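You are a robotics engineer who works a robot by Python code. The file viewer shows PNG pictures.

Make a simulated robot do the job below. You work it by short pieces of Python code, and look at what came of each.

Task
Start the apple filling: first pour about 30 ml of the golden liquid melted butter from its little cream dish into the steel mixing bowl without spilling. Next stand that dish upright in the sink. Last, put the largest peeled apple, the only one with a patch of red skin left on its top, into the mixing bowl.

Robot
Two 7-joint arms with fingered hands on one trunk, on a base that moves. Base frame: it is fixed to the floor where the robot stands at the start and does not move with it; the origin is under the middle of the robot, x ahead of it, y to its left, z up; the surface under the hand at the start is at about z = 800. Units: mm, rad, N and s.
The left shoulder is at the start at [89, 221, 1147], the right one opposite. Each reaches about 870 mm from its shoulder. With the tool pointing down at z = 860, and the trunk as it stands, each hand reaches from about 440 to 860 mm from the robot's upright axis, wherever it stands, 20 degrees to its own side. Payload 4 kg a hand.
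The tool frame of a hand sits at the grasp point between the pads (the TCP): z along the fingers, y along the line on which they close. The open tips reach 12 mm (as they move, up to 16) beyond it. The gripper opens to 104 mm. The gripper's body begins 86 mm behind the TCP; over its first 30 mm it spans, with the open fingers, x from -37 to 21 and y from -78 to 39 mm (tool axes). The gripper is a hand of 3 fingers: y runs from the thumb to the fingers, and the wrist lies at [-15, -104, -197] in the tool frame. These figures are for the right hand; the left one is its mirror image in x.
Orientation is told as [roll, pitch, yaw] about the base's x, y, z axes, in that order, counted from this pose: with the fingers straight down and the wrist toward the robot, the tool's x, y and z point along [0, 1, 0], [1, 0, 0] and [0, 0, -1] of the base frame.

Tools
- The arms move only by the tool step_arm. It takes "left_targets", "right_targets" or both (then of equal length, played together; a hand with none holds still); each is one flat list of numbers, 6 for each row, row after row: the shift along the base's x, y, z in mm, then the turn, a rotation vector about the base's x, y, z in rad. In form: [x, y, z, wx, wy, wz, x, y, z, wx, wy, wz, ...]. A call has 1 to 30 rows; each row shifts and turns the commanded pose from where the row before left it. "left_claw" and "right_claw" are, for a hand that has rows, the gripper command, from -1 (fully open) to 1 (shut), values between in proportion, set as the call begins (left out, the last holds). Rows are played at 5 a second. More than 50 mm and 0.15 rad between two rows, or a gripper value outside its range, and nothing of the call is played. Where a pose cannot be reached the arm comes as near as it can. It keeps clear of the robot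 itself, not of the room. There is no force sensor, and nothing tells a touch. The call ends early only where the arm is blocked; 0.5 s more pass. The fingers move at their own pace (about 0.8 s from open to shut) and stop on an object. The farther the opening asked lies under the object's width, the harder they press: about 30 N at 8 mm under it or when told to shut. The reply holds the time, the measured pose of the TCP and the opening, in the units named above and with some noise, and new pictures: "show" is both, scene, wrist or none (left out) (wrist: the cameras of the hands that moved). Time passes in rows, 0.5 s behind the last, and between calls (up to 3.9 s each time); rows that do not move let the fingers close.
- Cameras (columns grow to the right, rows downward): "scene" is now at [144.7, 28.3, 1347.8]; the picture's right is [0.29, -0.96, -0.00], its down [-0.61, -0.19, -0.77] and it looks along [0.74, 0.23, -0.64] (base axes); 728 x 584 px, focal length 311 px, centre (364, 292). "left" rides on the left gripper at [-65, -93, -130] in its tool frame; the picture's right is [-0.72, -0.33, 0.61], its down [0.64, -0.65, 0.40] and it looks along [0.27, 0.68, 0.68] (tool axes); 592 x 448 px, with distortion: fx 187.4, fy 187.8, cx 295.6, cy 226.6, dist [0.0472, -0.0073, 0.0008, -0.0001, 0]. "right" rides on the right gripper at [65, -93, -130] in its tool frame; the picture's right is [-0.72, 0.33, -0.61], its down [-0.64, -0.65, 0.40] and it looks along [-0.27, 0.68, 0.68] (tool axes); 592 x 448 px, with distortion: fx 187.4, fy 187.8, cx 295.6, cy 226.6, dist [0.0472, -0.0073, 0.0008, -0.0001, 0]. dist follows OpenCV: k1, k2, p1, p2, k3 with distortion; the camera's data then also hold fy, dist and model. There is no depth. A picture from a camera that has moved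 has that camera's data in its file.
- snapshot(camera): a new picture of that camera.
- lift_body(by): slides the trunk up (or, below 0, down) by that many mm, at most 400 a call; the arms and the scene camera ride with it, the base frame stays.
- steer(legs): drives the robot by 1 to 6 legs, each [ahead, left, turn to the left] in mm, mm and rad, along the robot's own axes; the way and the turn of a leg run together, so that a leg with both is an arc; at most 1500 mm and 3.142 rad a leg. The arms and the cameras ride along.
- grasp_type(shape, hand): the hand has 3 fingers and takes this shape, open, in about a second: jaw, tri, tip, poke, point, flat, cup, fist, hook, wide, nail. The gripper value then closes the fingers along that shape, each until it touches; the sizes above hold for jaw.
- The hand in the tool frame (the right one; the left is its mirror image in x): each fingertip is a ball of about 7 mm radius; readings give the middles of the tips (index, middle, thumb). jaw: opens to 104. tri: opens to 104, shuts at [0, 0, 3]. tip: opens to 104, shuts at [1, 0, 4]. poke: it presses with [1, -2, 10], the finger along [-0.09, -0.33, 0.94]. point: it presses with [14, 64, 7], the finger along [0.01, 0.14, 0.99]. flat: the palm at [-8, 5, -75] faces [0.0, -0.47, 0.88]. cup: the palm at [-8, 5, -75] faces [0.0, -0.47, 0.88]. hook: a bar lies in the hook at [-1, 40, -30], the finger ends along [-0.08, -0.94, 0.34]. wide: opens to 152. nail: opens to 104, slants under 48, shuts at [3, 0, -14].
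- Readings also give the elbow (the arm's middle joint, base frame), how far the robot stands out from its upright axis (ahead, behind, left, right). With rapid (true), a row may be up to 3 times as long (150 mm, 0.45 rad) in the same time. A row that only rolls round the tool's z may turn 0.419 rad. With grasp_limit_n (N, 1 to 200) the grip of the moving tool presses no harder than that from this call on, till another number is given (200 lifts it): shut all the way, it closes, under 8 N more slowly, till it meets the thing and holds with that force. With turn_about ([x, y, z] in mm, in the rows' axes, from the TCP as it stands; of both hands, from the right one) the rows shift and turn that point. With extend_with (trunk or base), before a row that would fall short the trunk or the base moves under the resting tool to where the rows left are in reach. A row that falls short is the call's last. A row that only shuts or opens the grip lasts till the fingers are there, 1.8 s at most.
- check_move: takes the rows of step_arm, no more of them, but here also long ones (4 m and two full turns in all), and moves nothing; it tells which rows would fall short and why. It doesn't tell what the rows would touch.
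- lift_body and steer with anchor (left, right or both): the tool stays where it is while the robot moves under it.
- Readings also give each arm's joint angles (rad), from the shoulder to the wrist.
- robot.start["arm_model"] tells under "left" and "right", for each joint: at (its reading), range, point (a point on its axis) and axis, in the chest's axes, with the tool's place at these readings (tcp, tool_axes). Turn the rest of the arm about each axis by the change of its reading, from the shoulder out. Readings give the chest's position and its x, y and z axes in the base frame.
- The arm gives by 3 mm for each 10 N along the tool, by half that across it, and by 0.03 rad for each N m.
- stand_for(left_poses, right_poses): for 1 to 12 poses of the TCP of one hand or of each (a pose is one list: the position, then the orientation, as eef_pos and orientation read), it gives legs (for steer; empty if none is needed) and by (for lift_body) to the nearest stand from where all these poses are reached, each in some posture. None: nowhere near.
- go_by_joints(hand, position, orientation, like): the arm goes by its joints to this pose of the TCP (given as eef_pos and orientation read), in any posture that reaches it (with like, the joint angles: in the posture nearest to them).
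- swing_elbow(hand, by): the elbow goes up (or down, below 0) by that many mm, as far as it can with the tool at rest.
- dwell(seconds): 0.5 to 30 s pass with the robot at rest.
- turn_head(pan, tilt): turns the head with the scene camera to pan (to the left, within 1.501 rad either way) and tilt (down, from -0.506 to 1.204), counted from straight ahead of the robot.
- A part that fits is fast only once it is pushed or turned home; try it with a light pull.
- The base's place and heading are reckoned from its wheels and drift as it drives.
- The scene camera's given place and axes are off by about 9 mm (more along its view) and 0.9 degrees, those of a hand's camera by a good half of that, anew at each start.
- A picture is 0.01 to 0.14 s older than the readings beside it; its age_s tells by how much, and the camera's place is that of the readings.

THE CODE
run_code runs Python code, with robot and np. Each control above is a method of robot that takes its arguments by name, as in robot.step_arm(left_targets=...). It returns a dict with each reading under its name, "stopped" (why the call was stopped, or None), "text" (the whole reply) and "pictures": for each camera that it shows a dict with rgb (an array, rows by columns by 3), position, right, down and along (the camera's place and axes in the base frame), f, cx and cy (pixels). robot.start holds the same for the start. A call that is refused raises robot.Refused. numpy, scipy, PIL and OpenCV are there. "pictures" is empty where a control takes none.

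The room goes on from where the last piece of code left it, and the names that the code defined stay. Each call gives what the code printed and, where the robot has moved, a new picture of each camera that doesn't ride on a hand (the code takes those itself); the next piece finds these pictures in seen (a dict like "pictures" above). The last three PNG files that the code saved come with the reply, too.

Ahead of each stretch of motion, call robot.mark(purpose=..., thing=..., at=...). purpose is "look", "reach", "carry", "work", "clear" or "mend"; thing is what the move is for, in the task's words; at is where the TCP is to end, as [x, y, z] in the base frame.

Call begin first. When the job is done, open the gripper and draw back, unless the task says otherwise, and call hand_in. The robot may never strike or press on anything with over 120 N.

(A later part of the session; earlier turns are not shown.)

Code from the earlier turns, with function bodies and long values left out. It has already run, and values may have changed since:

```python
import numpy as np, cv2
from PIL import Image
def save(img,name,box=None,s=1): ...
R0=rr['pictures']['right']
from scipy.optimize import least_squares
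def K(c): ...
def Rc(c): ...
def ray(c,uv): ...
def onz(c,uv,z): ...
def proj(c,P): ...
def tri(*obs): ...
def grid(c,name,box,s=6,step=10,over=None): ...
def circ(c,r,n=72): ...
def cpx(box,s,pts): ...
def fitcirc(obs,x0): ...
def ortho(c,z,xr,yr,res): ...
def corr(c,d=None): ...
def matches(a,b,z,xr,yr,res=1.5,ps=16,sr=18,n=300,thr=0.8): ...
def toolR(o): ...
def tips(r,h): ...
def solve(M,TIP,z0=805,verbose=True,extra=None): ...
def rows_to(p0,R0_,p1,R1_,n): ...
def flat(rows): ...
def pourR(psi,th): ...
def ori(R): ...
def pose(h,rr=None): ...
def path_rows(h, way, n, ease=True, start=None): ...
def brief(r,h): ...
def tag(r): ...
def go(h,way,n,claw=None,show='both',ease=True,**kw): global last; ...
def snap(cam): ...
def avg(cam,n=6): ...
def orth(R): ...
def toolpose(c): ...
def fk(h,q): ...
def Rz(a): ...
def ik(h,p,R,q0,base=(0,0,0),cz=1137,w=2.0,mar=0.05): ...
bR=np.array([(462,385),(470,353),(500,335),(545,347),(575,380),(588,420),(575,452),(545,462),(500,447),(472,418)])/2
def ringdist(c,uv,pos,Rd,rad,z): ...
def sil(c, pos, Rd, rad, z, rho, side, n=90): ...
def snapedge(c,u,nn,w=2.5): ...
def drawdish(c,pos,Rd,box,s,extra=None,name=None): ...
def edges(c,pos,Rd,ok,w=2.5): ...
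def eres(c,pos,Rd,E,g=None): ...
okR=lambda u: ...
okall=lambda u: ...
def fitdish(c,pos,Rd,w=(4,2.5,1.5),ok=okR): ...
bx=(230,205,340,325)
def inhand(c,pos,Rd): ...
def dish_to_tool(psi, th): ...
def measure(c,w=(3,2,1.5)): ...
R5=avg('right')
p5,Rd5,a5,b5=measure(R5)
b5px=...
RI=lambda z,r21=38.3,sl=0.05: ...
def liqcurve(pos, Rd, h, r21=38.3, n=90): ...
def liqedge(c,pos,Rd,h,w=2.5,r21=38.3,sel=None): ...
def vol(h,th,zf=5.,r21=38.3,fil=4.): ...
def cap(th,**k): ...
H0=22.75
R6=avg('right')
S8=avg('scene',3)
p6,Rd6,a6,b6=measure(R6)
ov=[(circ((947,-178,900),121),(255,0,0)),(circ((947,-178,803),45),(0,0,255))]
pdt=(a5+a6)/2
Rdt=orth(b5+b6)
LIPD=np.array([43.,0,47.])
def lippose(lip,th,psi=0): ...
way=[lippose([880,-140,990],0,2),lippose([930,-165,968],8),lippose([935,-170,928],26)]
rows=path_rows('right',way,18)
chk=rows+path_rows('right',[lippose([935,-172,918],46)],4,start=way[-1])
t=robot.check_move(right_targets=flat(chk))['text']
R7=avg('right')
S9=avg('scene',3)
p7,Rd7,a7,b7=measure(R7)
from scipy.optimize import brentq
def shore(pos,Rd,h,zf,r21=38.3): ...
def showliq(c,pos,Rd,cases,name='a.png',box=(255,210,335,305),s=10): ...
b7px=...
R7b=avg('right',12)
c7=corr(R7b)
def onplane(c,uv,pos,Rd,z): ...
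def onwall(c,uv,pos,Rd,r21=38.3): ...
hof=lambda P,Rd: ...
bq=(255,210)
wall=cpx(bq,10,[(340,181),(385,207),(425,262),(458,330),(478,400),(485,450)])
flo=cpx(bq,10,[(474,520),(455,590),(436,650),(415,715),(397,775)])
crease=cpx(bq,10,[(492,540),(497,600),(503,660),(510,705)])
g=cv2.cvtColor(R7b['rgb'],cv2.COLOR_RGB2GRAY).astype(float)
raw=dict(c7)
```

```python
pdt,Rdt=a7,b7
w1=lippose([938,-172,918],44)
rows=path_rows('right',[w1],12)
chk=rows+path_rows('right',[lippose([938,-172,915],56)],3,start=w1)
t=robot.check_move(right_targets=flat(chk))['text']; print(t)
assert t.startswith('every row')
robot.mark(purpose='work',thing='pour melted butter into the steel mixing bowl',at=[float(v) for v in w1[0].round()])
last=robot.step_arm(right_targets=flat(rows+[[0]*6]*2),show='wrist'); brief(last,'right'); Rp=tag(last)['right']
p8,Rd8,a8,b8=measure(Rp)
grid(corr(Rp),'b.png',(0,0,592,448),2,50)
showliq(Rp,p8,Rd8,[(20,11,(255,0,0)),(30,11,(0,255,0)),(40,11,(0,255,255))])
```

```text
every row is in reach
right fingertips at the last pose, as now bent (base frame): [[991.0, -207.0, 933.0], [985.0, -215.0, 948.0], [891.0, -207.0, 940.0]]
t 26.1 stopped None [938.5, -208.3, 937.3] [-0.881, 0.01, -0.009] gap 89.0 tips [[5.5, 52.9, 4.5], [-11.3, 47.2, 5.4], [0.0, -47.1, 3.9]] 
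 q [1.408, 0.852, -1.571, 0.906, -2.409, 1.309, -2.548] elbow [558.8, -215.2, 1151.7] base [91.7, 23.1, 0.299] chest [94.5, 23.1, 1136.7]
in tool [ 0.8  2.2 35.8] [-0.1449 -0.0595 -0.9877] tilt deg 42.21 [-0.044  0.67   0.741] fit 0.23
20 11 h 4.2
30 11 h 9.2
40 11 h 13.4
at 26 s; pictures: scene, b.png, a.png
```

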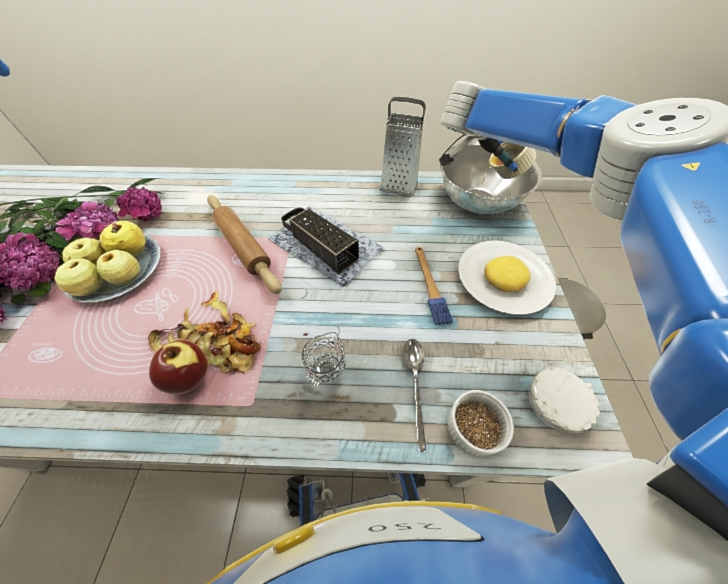

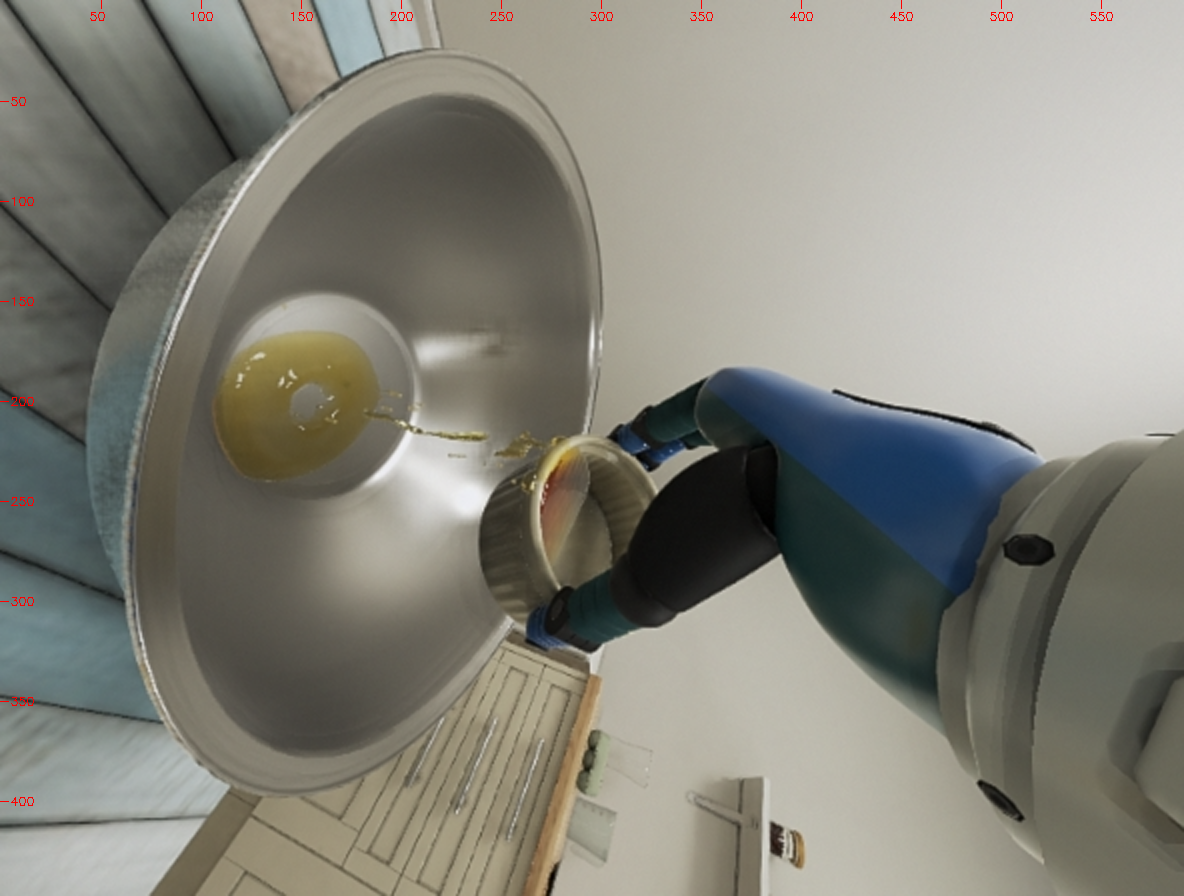

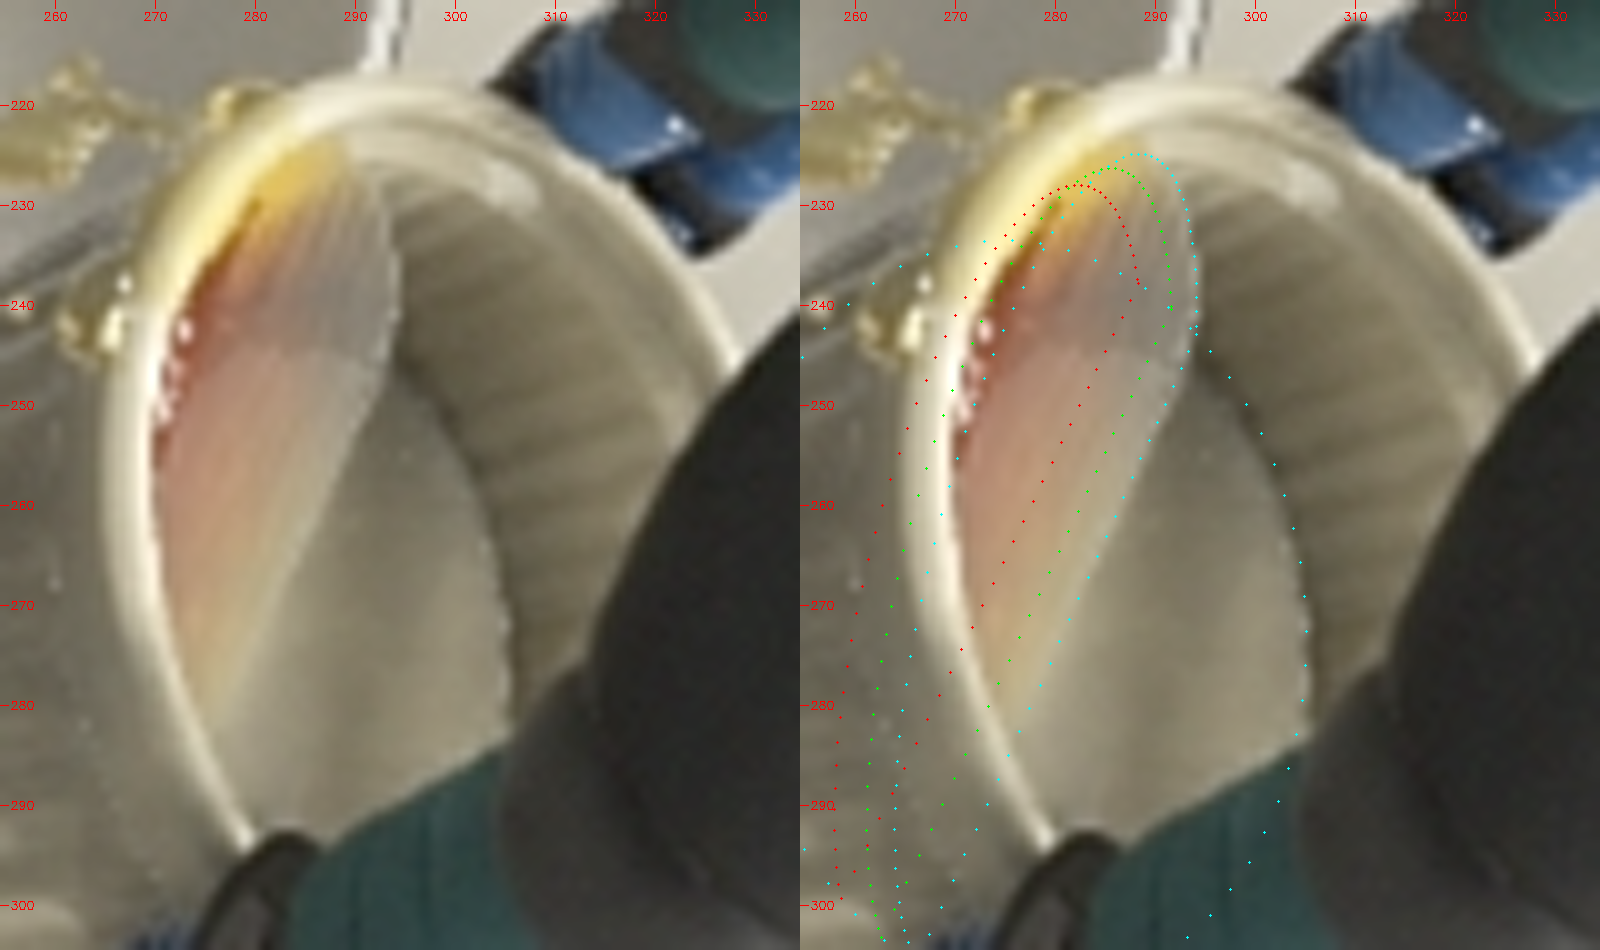

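```python
rs=robot.snapshot(camera='right'); print(rs['text'][:200], rs.get('time_s'))
Rq=avg('right',4)
okP=lambda u:okR(u)&~((u[:,0]<290)&(u[:,1]<252)&(u[:,0]>252))
def measure2(c,w=(3,2,1.5)):
    tp,tR=toolpose(c); pos,Rd,E,e=fitdish(corr(c),tp+tR@pdt,tR@Rdt,w,okP)
    a,b=inhand(c,pos,Rd); print('in tool',a.round(1),b[:,2].round(4),'tilt deg',np.degrees(np.arccos(Rd[2,2])).round(2),Rd[:,2].round(3),'fit',round(e,2))
    return pos,tR@b,a,b
p9,Rd9,a9,b9=measure2(Rq)
showliq(Rq,p9,Rd9,[(20,11,(255,0,0)),(30,11,(0,255,0)),(40,11,(0,255,255))])
Image.fromarray(np.hstack([drawdish(corr(Rq),p9,Rd9,bx,8),grid(corr(Rq),None,(85,135,245,272),7,20)[:960][:959].repeat(1,0)[np.r_[0:959,958]]])).save('b.png')
```

```text
taken None
in tool [ 1.6  2.2 35.4] [-0.165  -0.0705 -0.9838] tilt deg 41.05 [-0.055  0.654  0.754] fit 0.24
20 11 h 4.9
30 11 h 9.9
40 11 h 13.9
at 31 s; pictures: a.png, b.png
```

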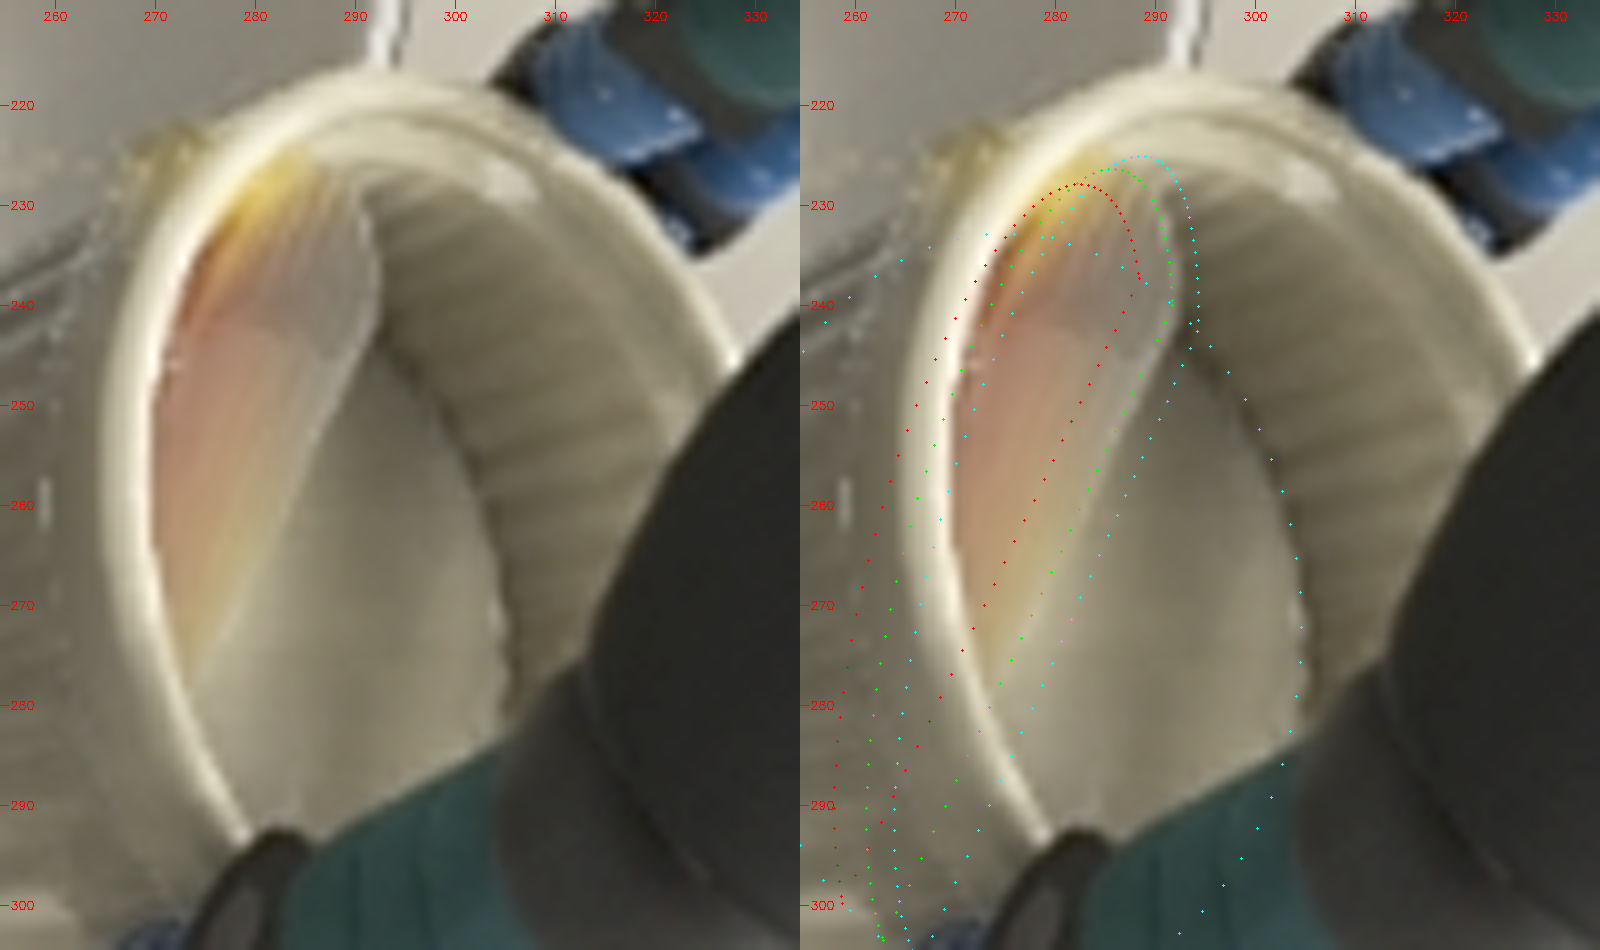

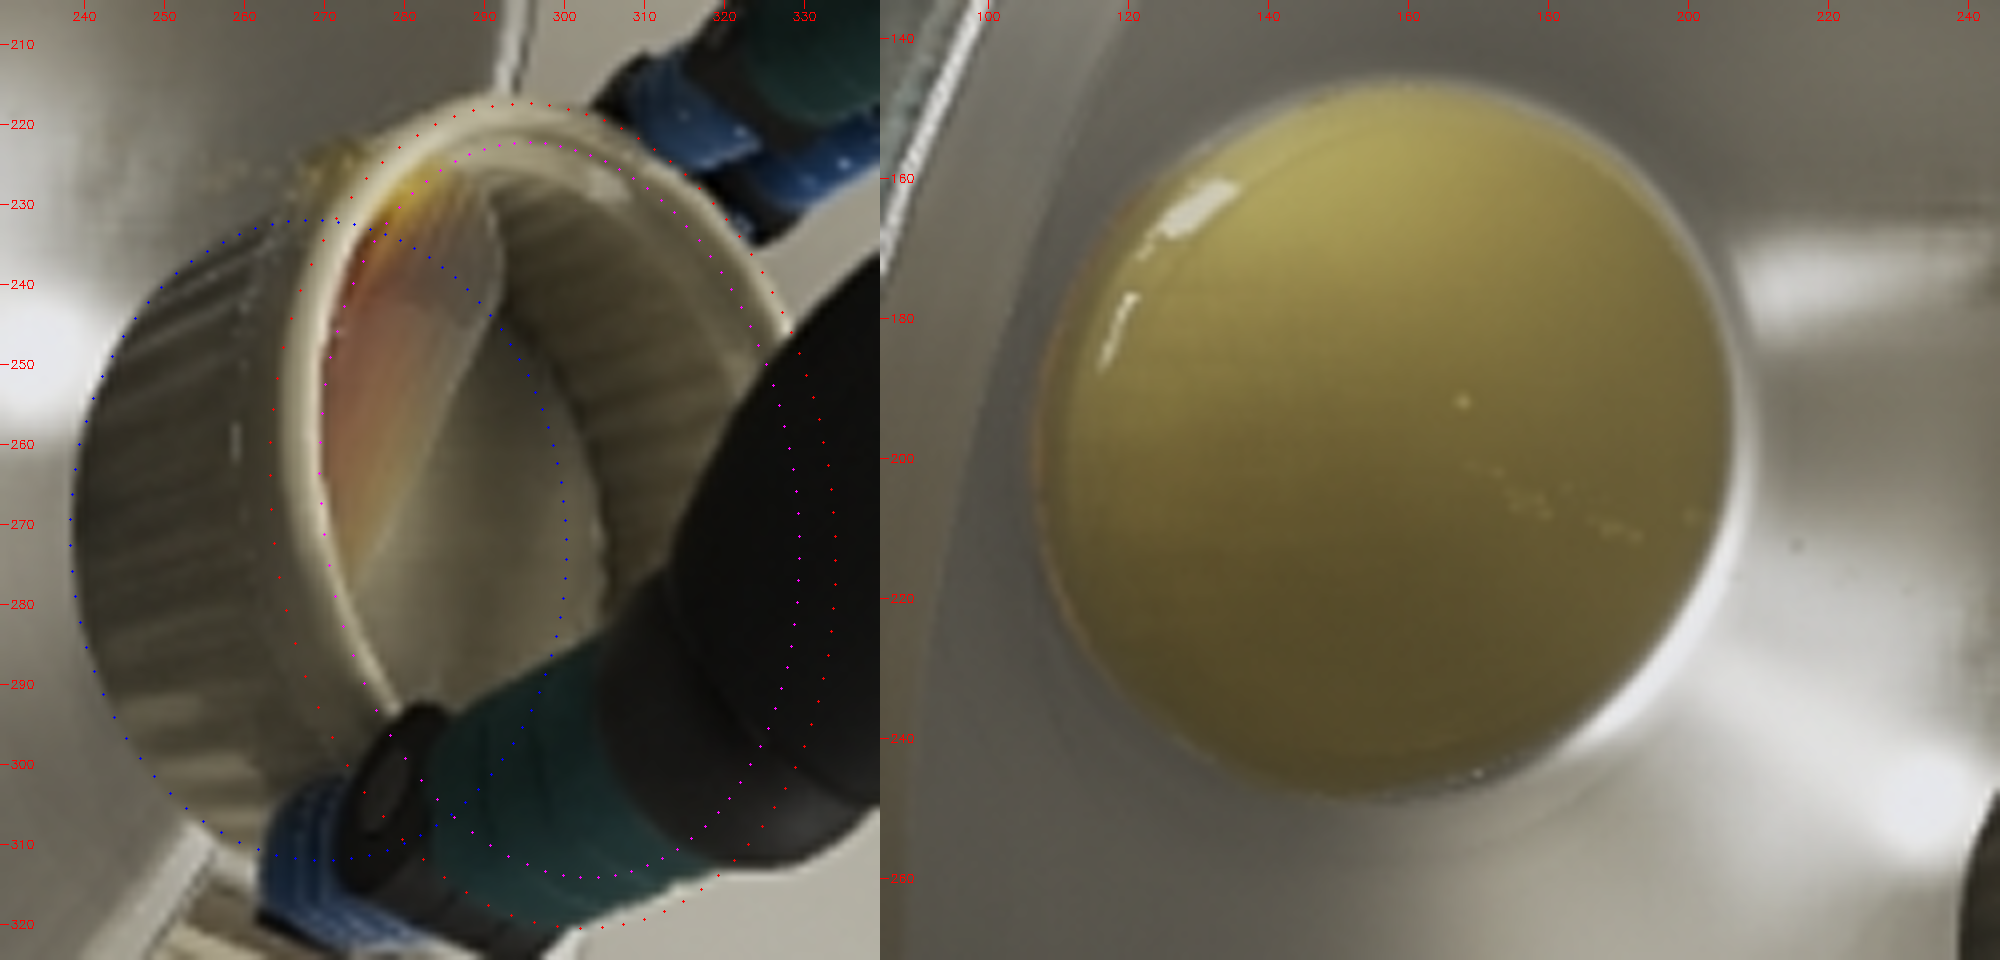

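```python
cq=corr(Rq); tp,tR=toolpose(Rq)
flo=cpx(bq,10,[(358,355),(322,425),(290,495),(258,560),(225,622)])
wall=cpx(bq,10,[(362,208),(378,255),(376,305)])
crease=cpx(bq,10,[(400,360),(445,415),(478,490),(497,570),(510,660)])
def report(c,pos,Rd,flo,wall,zf=11):
    th=np.degrees(np.arccos(Rd[2,2])); hf=hof(onplane(c,flo,pos,Rd,zf),Rd); hw=hof(onwall(c,wall,pos,Rd,37.9),Rd)
    print('tilt',th.round(1),'h floor',hf.round(1),'h wall',hw.round(1),'V',round(vol(hf.mean(),th,zf,fil=1.5),1),round(vol(hw.mean(),th,zf,fil=1.5),1),'cap',round(cap(th,zf=zf,fil=1.5),1),'crease',onwall(c,crease,pos,Rd,37.9)[:,2].round(1))
for a_,b_ in ((a7,b7),(a9,b9)): report(cq,tp+tR@a_,tR@b_,flo,wall)
print('V0 by same method',vol(21.7,24.04,11,fil=1.5))
print([(th,round(cap(th,zf=11,fil=1.5),1)) for th in range(42,60,2)])
Image.fromarray(np.hstack([drawdish(corr(R7b),p7,Rd7,bx,8),drawdish(cq,tp+tR@a7,tR@b7,bx,8)])).save('a.png')
```

```text
tilt 43.8 h floor [9.1 8.9 9.1 9.1 8.8] h wall [ 9.4 10.5  9.7] V 31.9 33.9 cap 28.8 crease [10.4 11.3 11.  10.6 11.3]
tilt 41.0 h floor [10.7 10.2 10.2 10.   9.5] h wall [11.  11.5 10.6] V 30.9 33.0 cap 33.5 crease [ 8.7 10.3 10.8 11.2 12.8]
V0 by same method 50.82558093055748
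[(42, np.float64(31.8)), (44, np.float64(28.5)), (46, np.float64(25.6)), (48, np.float64(22.9)), (50, np.float64(20.4)), (52, np.float64(18.2)), (54, np.float64(16.1)), (56, np.float64(14.2)), (58, np.float64(12.4))]
at 31 s; pictures: a.png
```

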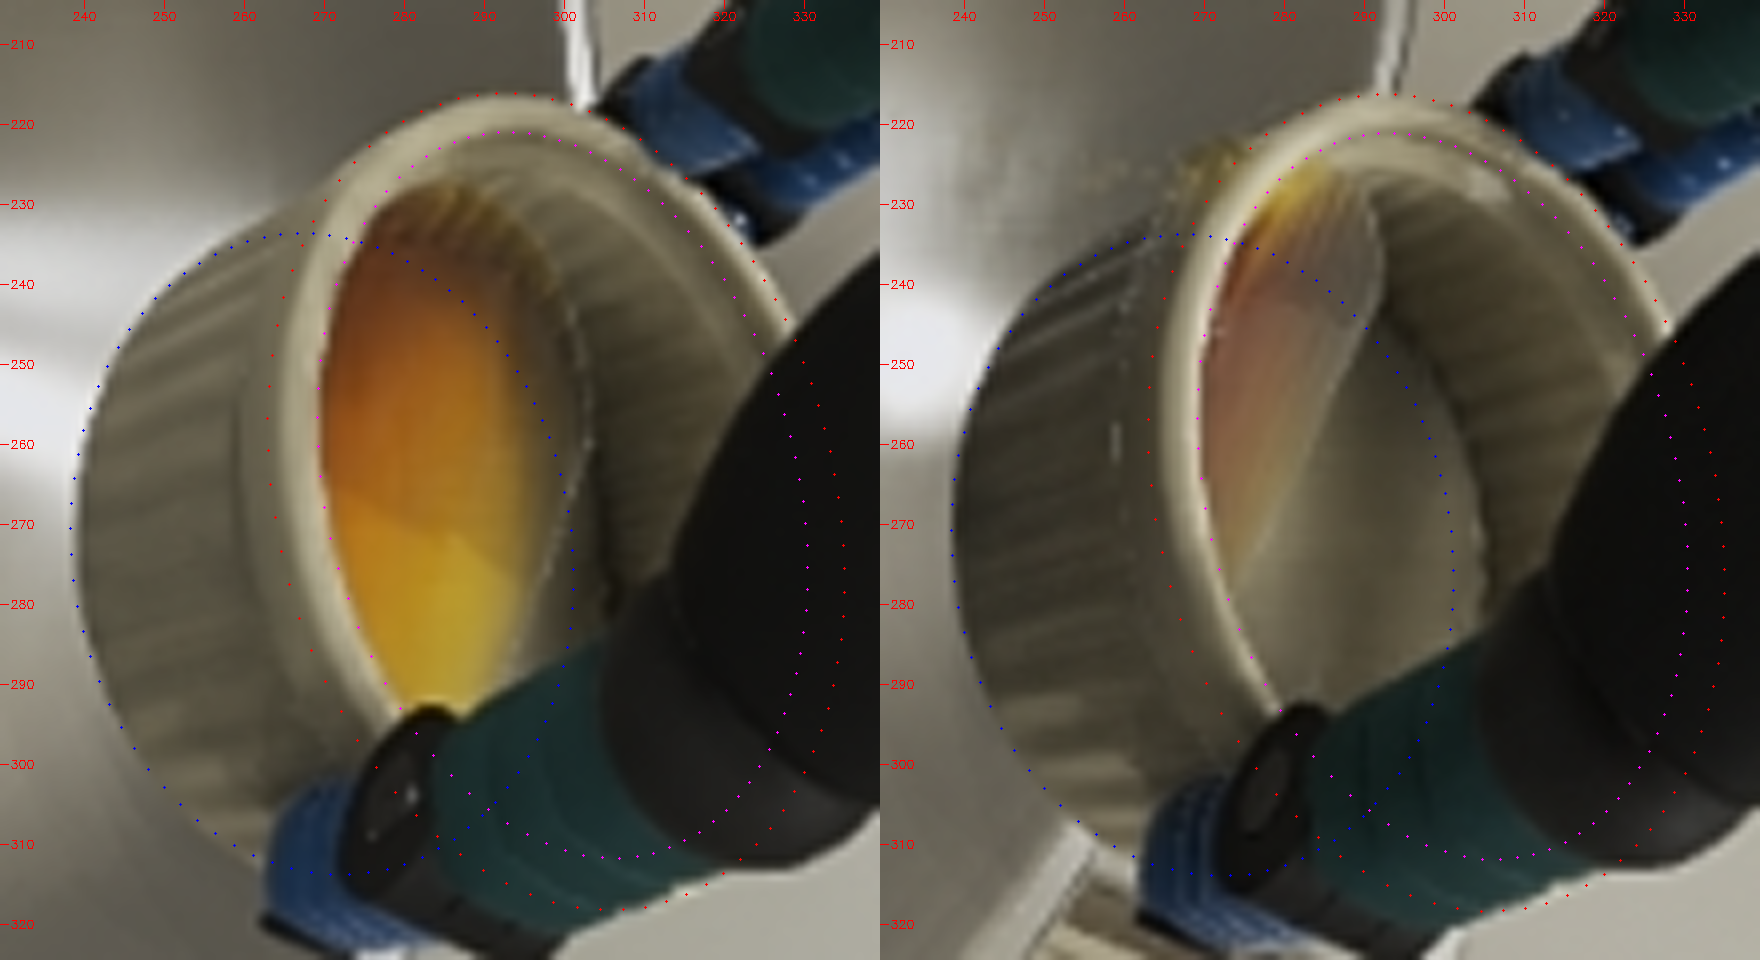

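```python
w2=lippose([938,-172,917],51.5)
robot.mark(purpose='work',thing='pour melted butter into the steel mixing bowl',at=[float(v) for v in w2[0].round()])
rows=path_rows('right',[w2],5,start=w1)
last=robot.step_arm(right_targets=flat(rows+[[0]*6]*8),show='wrist'); brief(last,'right'); Rp2=tag(last)['right']
tp,tR=toolpose(Rp2); pos,Rd=tp+tR@a7,tR@b7
th=np.degrees(np.arccos(Rd[2,2])); print(th)
grid(corr(Rp2),'b.png',(0,0,592,448),2,50)
showliq(Rp2,pos,Rd,[(15,11,(255,0,0)),(21,11,(0,255,0)),(27,11,(0,255,255))])
```

```text
t 33.3 stopped None [937.3, -206.8, 940.6] [-1.011, 0.006, -0.01] gap 88.0 tips [[6.2, 52.5, 4.8], [-11.3, 47.2, 5.4], [0.0, -47.1, 3.9]] 
 q [1.417, 0.791, -1.628, 0.859, -2.466, 1.354, -2.564] elbow [561.8, -200.2, 1145.2] base [91.7, 23.1, 0.299] chest [94.5, 23.2, 1136.7]
51.295294165107144
15 11 h -7.0
21 11 h -2.7
27 11 h 1.0
at 33 s; pictures: scene, b.png, a.png
```

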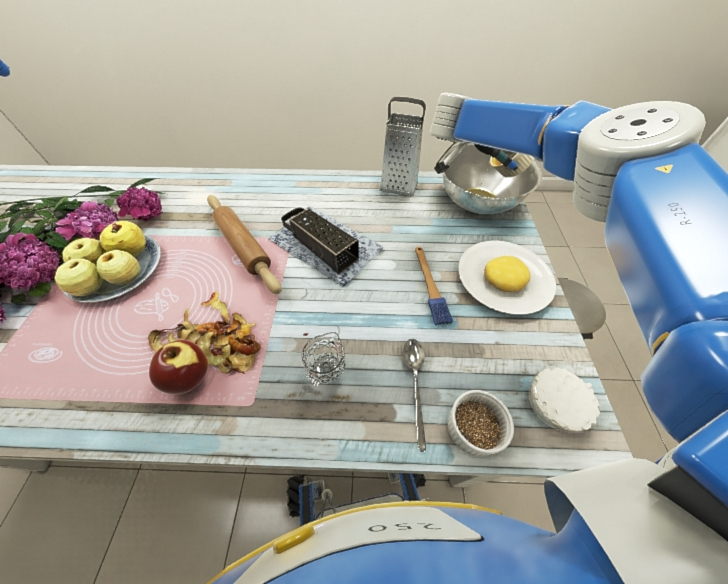

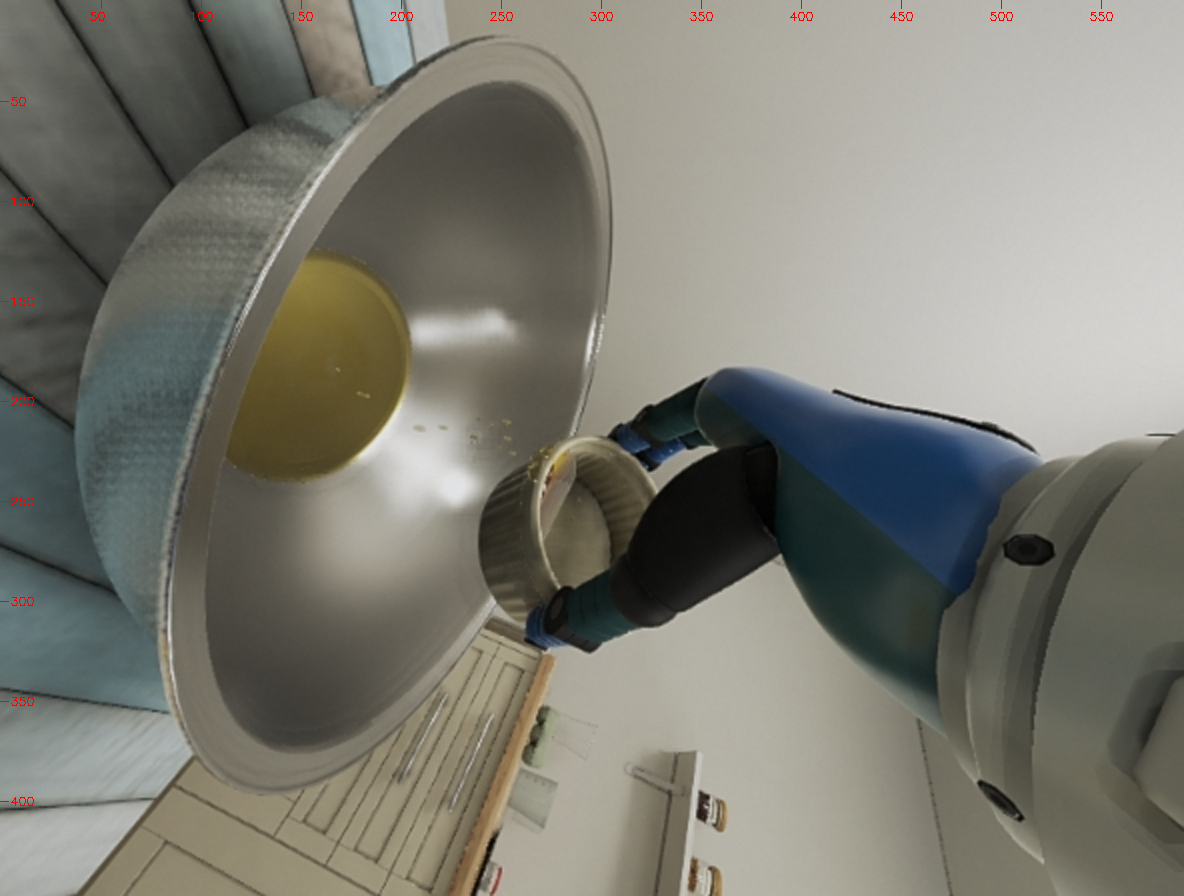

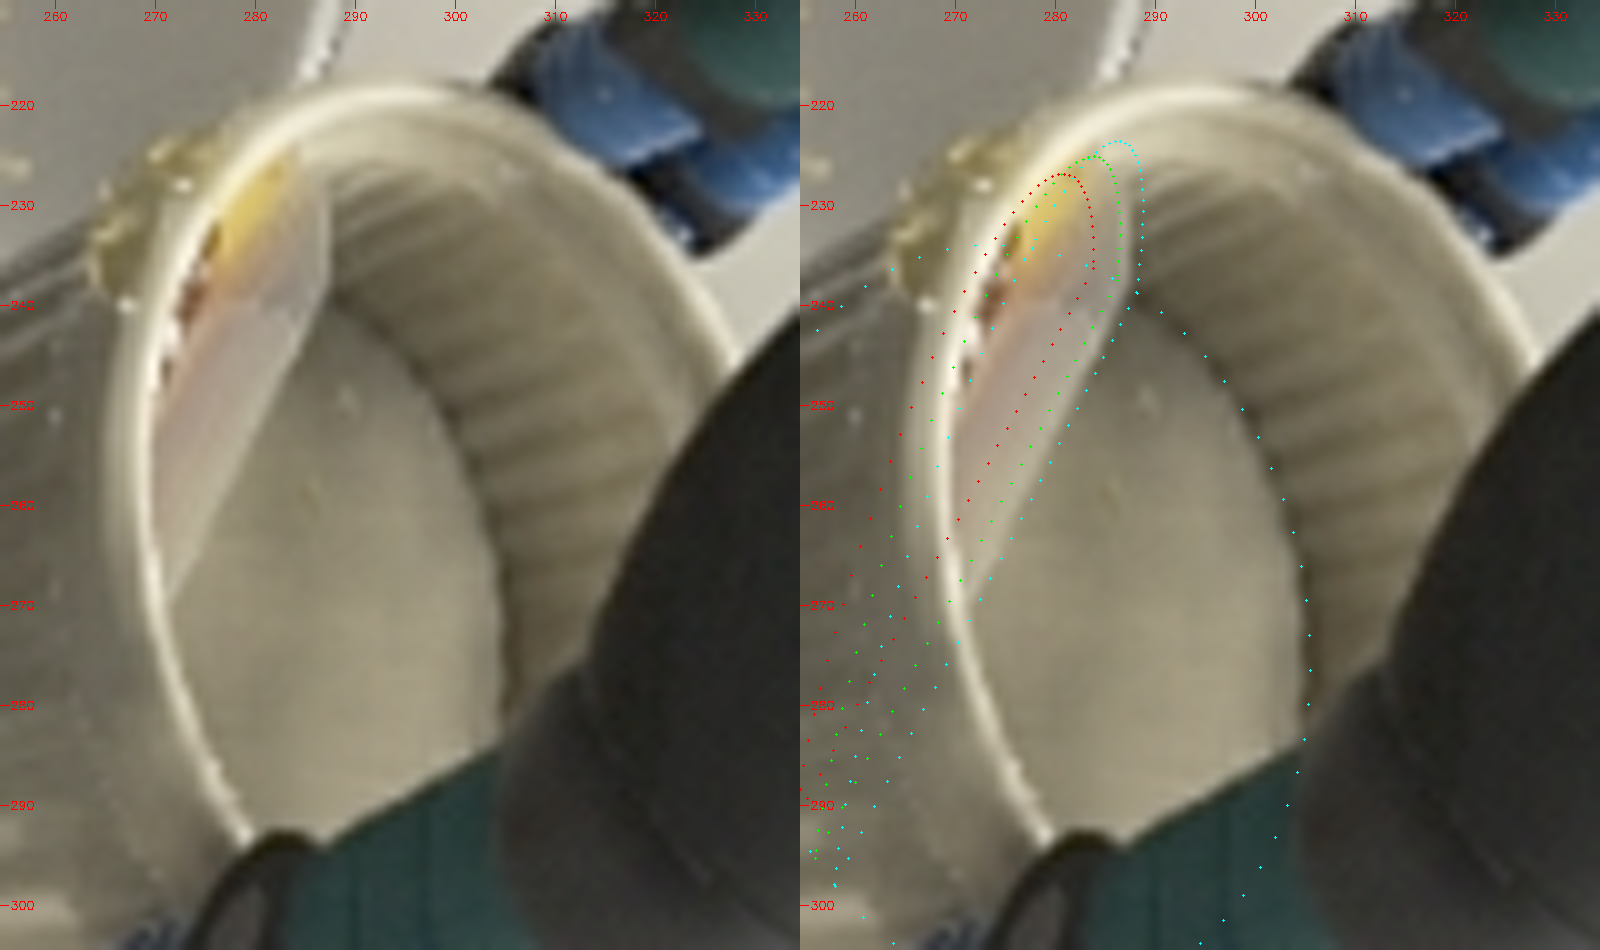

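```python
Rq2=snap('right')
tp,tR=toolpose(Rq2); pos,Rd=tp+tR@a7,tR@b7
th=np.degrees(np.arccos(Rd[2,2])); print(th)
showliq(Rq2,pos,Rd,[(15,11,(255,0,0)),(21,11,(0,255,0)),(27,11,(0,255,255))])
grid(corr(Rq2),'b.png',(90,100,300,290),5,20);
```

```text
51.29226179937623
15 11 h -7.0
21 11 h -2.7
27 11 h 1.0
at 36 s; pictures: a.png, b.png
```

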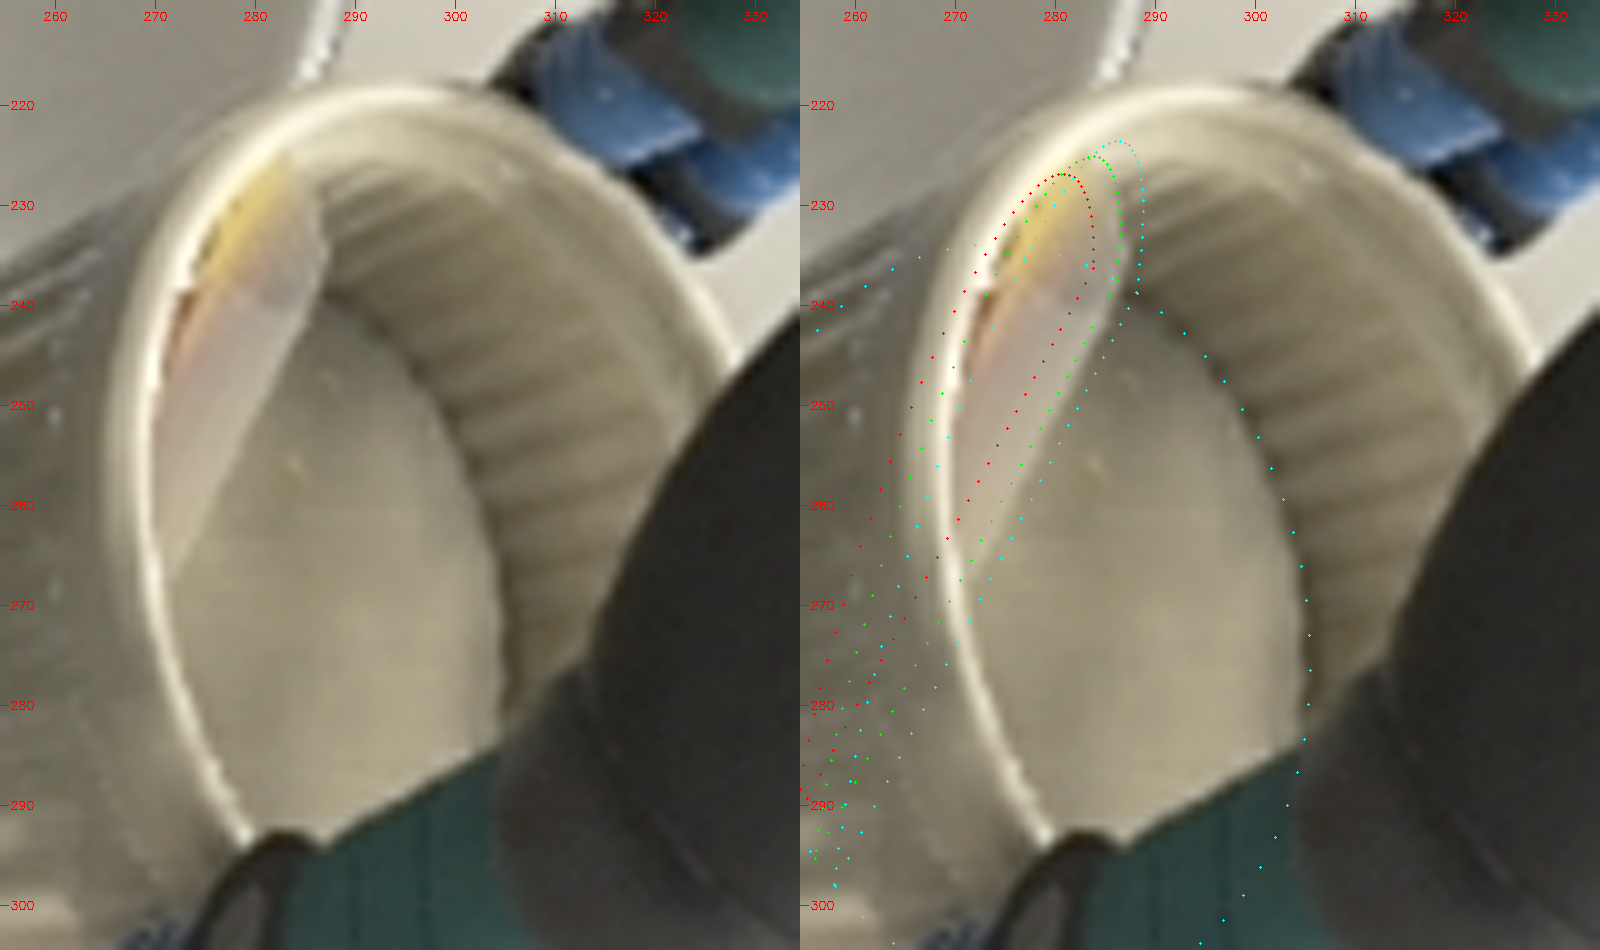

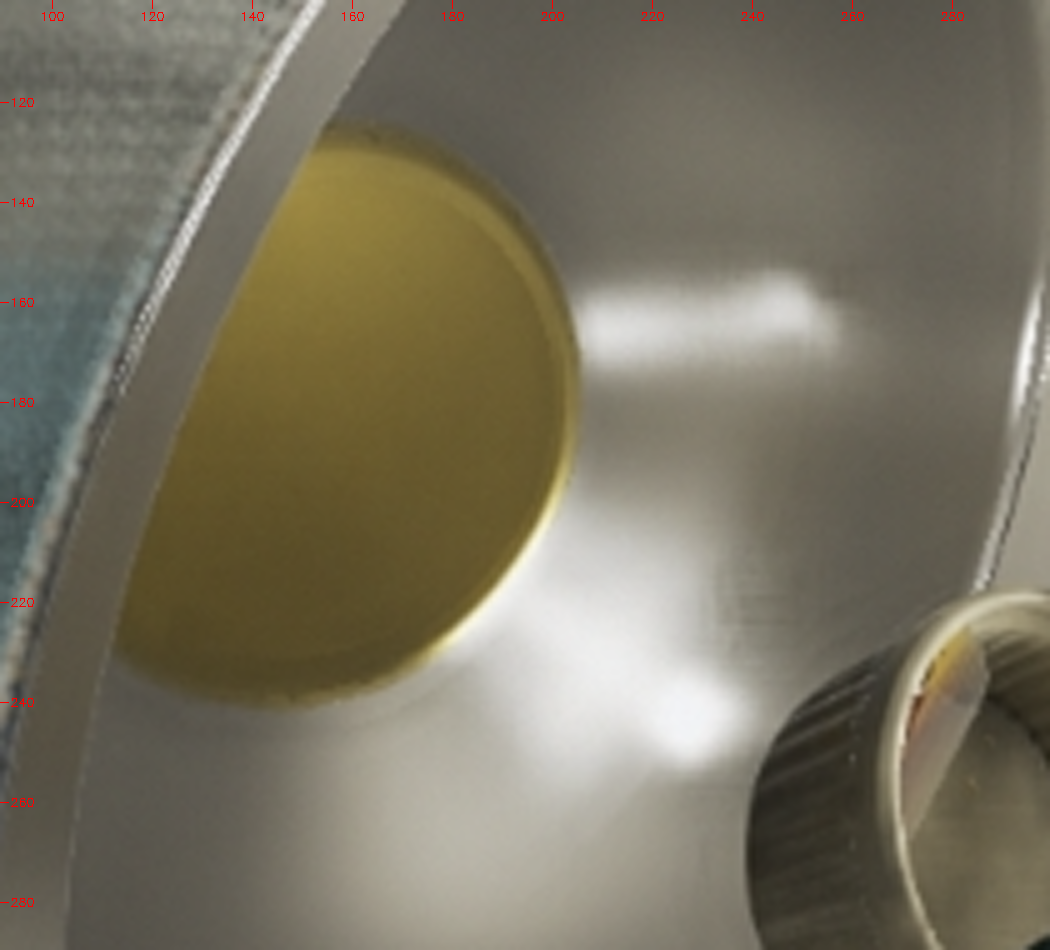

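```python
c2=corr(Rq2)
flo=cpx(bq,10,[(305,325),(272,388),(243,440),(215,495),(188,550)])
wall=cpx(bq,10,[(315,205),(326,240),(322,275)])
report(c2,pos,Rd,flo,wall)
pud2=cpx((90,100),5,[(335,122),(400,128),(470,163),(535,232),(572,310),(580,400),(563,495),(520,580),(450,650),(370,695),(280,709),(190,693),(125,660)])
pud1=cpx((85,135),7,[(1032-880,450),(1050-880,330),(1120-880,210),(1240-880,125),(1410-880,83),(1540-880,118),(1660-880,210),(1725-880,340),(1735-880,460),(1700-880,590),(1610-880,715),(1490-880,778),(1350-880,799),(1200-880,760),(1090-880,660),(1045-880,560)])
flat_=np.array([(283,458),(305,402),(362,380),(420,402),(441,458),(420,515),(362,538),(305,515)])/2-.25
def fitz(c,pts,z):
    P=onz(c,pts,z); s=least_squares(lambda x:np.hypot(P[:,0]-x[0],P[:,1]-x[1])-x[2],[947,-178,50]); return s.x.round(1),s.fun.std().round(2)
for z in (803,805,807,809): print(z,'19ml',fitz(cq,pud1,z),'now',fitz(c2,pud2,z))
# bowl outer profile from silhouette
silp=np.array([(76,435),(80,370),(100,295),(140,225),(200,160),(260,121),(320,97),(82,510),(105,575),(130,610)])/2-.25
o=c2['position']-np.array([947.9,-178.9,0]); zs=np.arange(802,890,6.); rr=[]
for z in zs:
    P=onz(c2,silp,z); rr.append(np.hypot(P[:,0]-947.9,P[:,1]+178.9).min())
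print(np.c_[zs,np.round(rr,1)].tolist())
grid(corr(R7b),'a.png',(125,170,240,290),8,10,[(circ((947.9,-178.9,803),45),(0,0,255)),(circ((947.9,-178.9,806),52),(255,0,0))]);
```

```text
tilt 51.3 h floor [-1.2 -1.2 -1.5 -1.4 -1.3] h wall [-3.  -1.5 -1.8] V 23.4 22.2 cap 18.9 crease [10.4 11.3 11.  10.6 11.3]
803 19ml (array([ 943.6, -178.5,   49.9]), np.float64(0.69)) now (array([ 946.8, -180.4,   54. ]), np.float64(0.38))
805 19ml (array([ 942.3, -177.1,   49.3]), np.float64(0.69)) now (array([ 945.3, -178.7,   53.3]), np.float64(0.37))
807 19ml (array([ 941.1, -175.7,   48.7]), np.float64(0.68)) now (array([ 943.9, -177.1,   52.6]), np.float64(0.37))
809 19ml (array([ 939.9, -174.3,   48.1]), np.float64(0.67)) now (array([ 942.5, -175.4,   51.9]), np.float64(0.36))
[[802.0, 75.5], [808.0, 78.9], [814.0, 82.4], [820.0, 85.9], [826.0, 89.3], [832.0, 92.7], [838.0, 96.0], [844.0, 99.4], [850.0, 102.1], [856.0, 104.5], [862.0, 106.5], [868.0, 108.9], [874.0, 111.5], [880.0, 114.3], [886.0, 117.3]]
at 36 s; pictures: a.png
```

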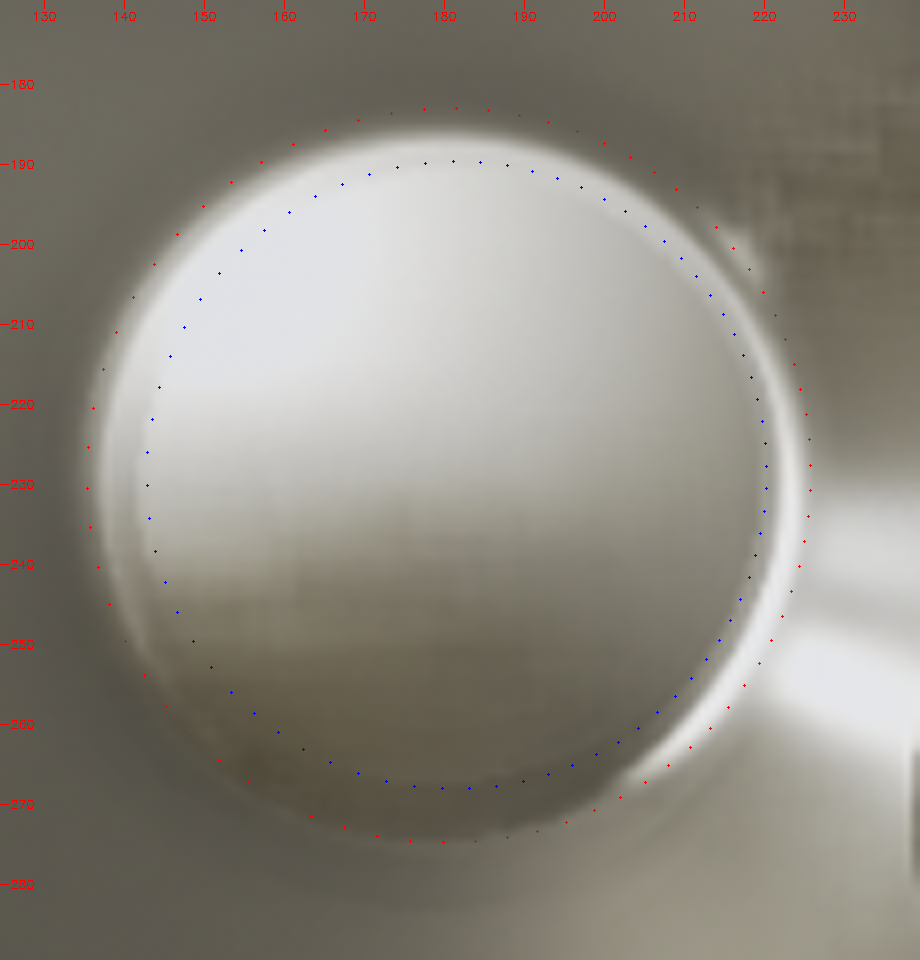

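```python
w3=lippose([938,-172,917],53.5)
up=[lippose([938,-170,930],28),lippose([936,-160,975],0)]
rows=path_rows('right',[w3],1,start=w2)+[[0]*6]*11
robot.mark(purpose='work',thing='pour melted butter into the steel mixing bowl',at=[float(v) for v in up[-1][0].round()])
rows+=path_rows('right',up,12,start=w3)
last=robot.step_arm(right_targets=flat(rows)); brief(last,'right')
R10=avg('right',6); S10=avg('scene',2)
p10,Rd10,a10,b10=measure(R10)
grid(corr(R10),'b.png',(0,0,592,448),2,50)
tp,tR=toolpose(R10)
showliq(R10,p10,Rd10,[(15,11,(255,0,0)),(22,11,(0,255,0)),(29,11,(0,255,255))])
print(liqedge(corr(R10),p10,Rd10,16.5)[:2])
```

```text
t 40.7 stopped None [936.9, -199.6, 963.8] [-0.113, 0.014, 0.001] gap 88.2 tips [[6.2, 52.5, 4.8], [-11.3, 47.2, 5.4], [0.0, -47.1, 3.9]] 
 q [1.318, 1.134, -1.243, 1.011, -1.895, 1.035, -2.616] elbow [529.2, -307.8, 1171.2] base [91.7, 23.1, 0.299] chest [94.4, 22.5, 1136.7]
in tool [ 0.2  0.7 34.1] [-0.1041 -0.0202 -0.9944] tilt deg 0.63 [-0.007  0.008  1.   ] fit 0.23
15 11 h 14.5
22 11 h 16.0
29 11 h 17.6
(np.float64(15.339005867109117), array([-1.5, -1.1, -1.5, -4.1, -0. , -0.7, -1.1, -1.1, -1.1, -1.1, -1.1, -1.2, -1.2, -1.2, -1.6, -1.7, -1.7, -1.7]))
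at 41 s; pictures: scene, b.png, a.png
```

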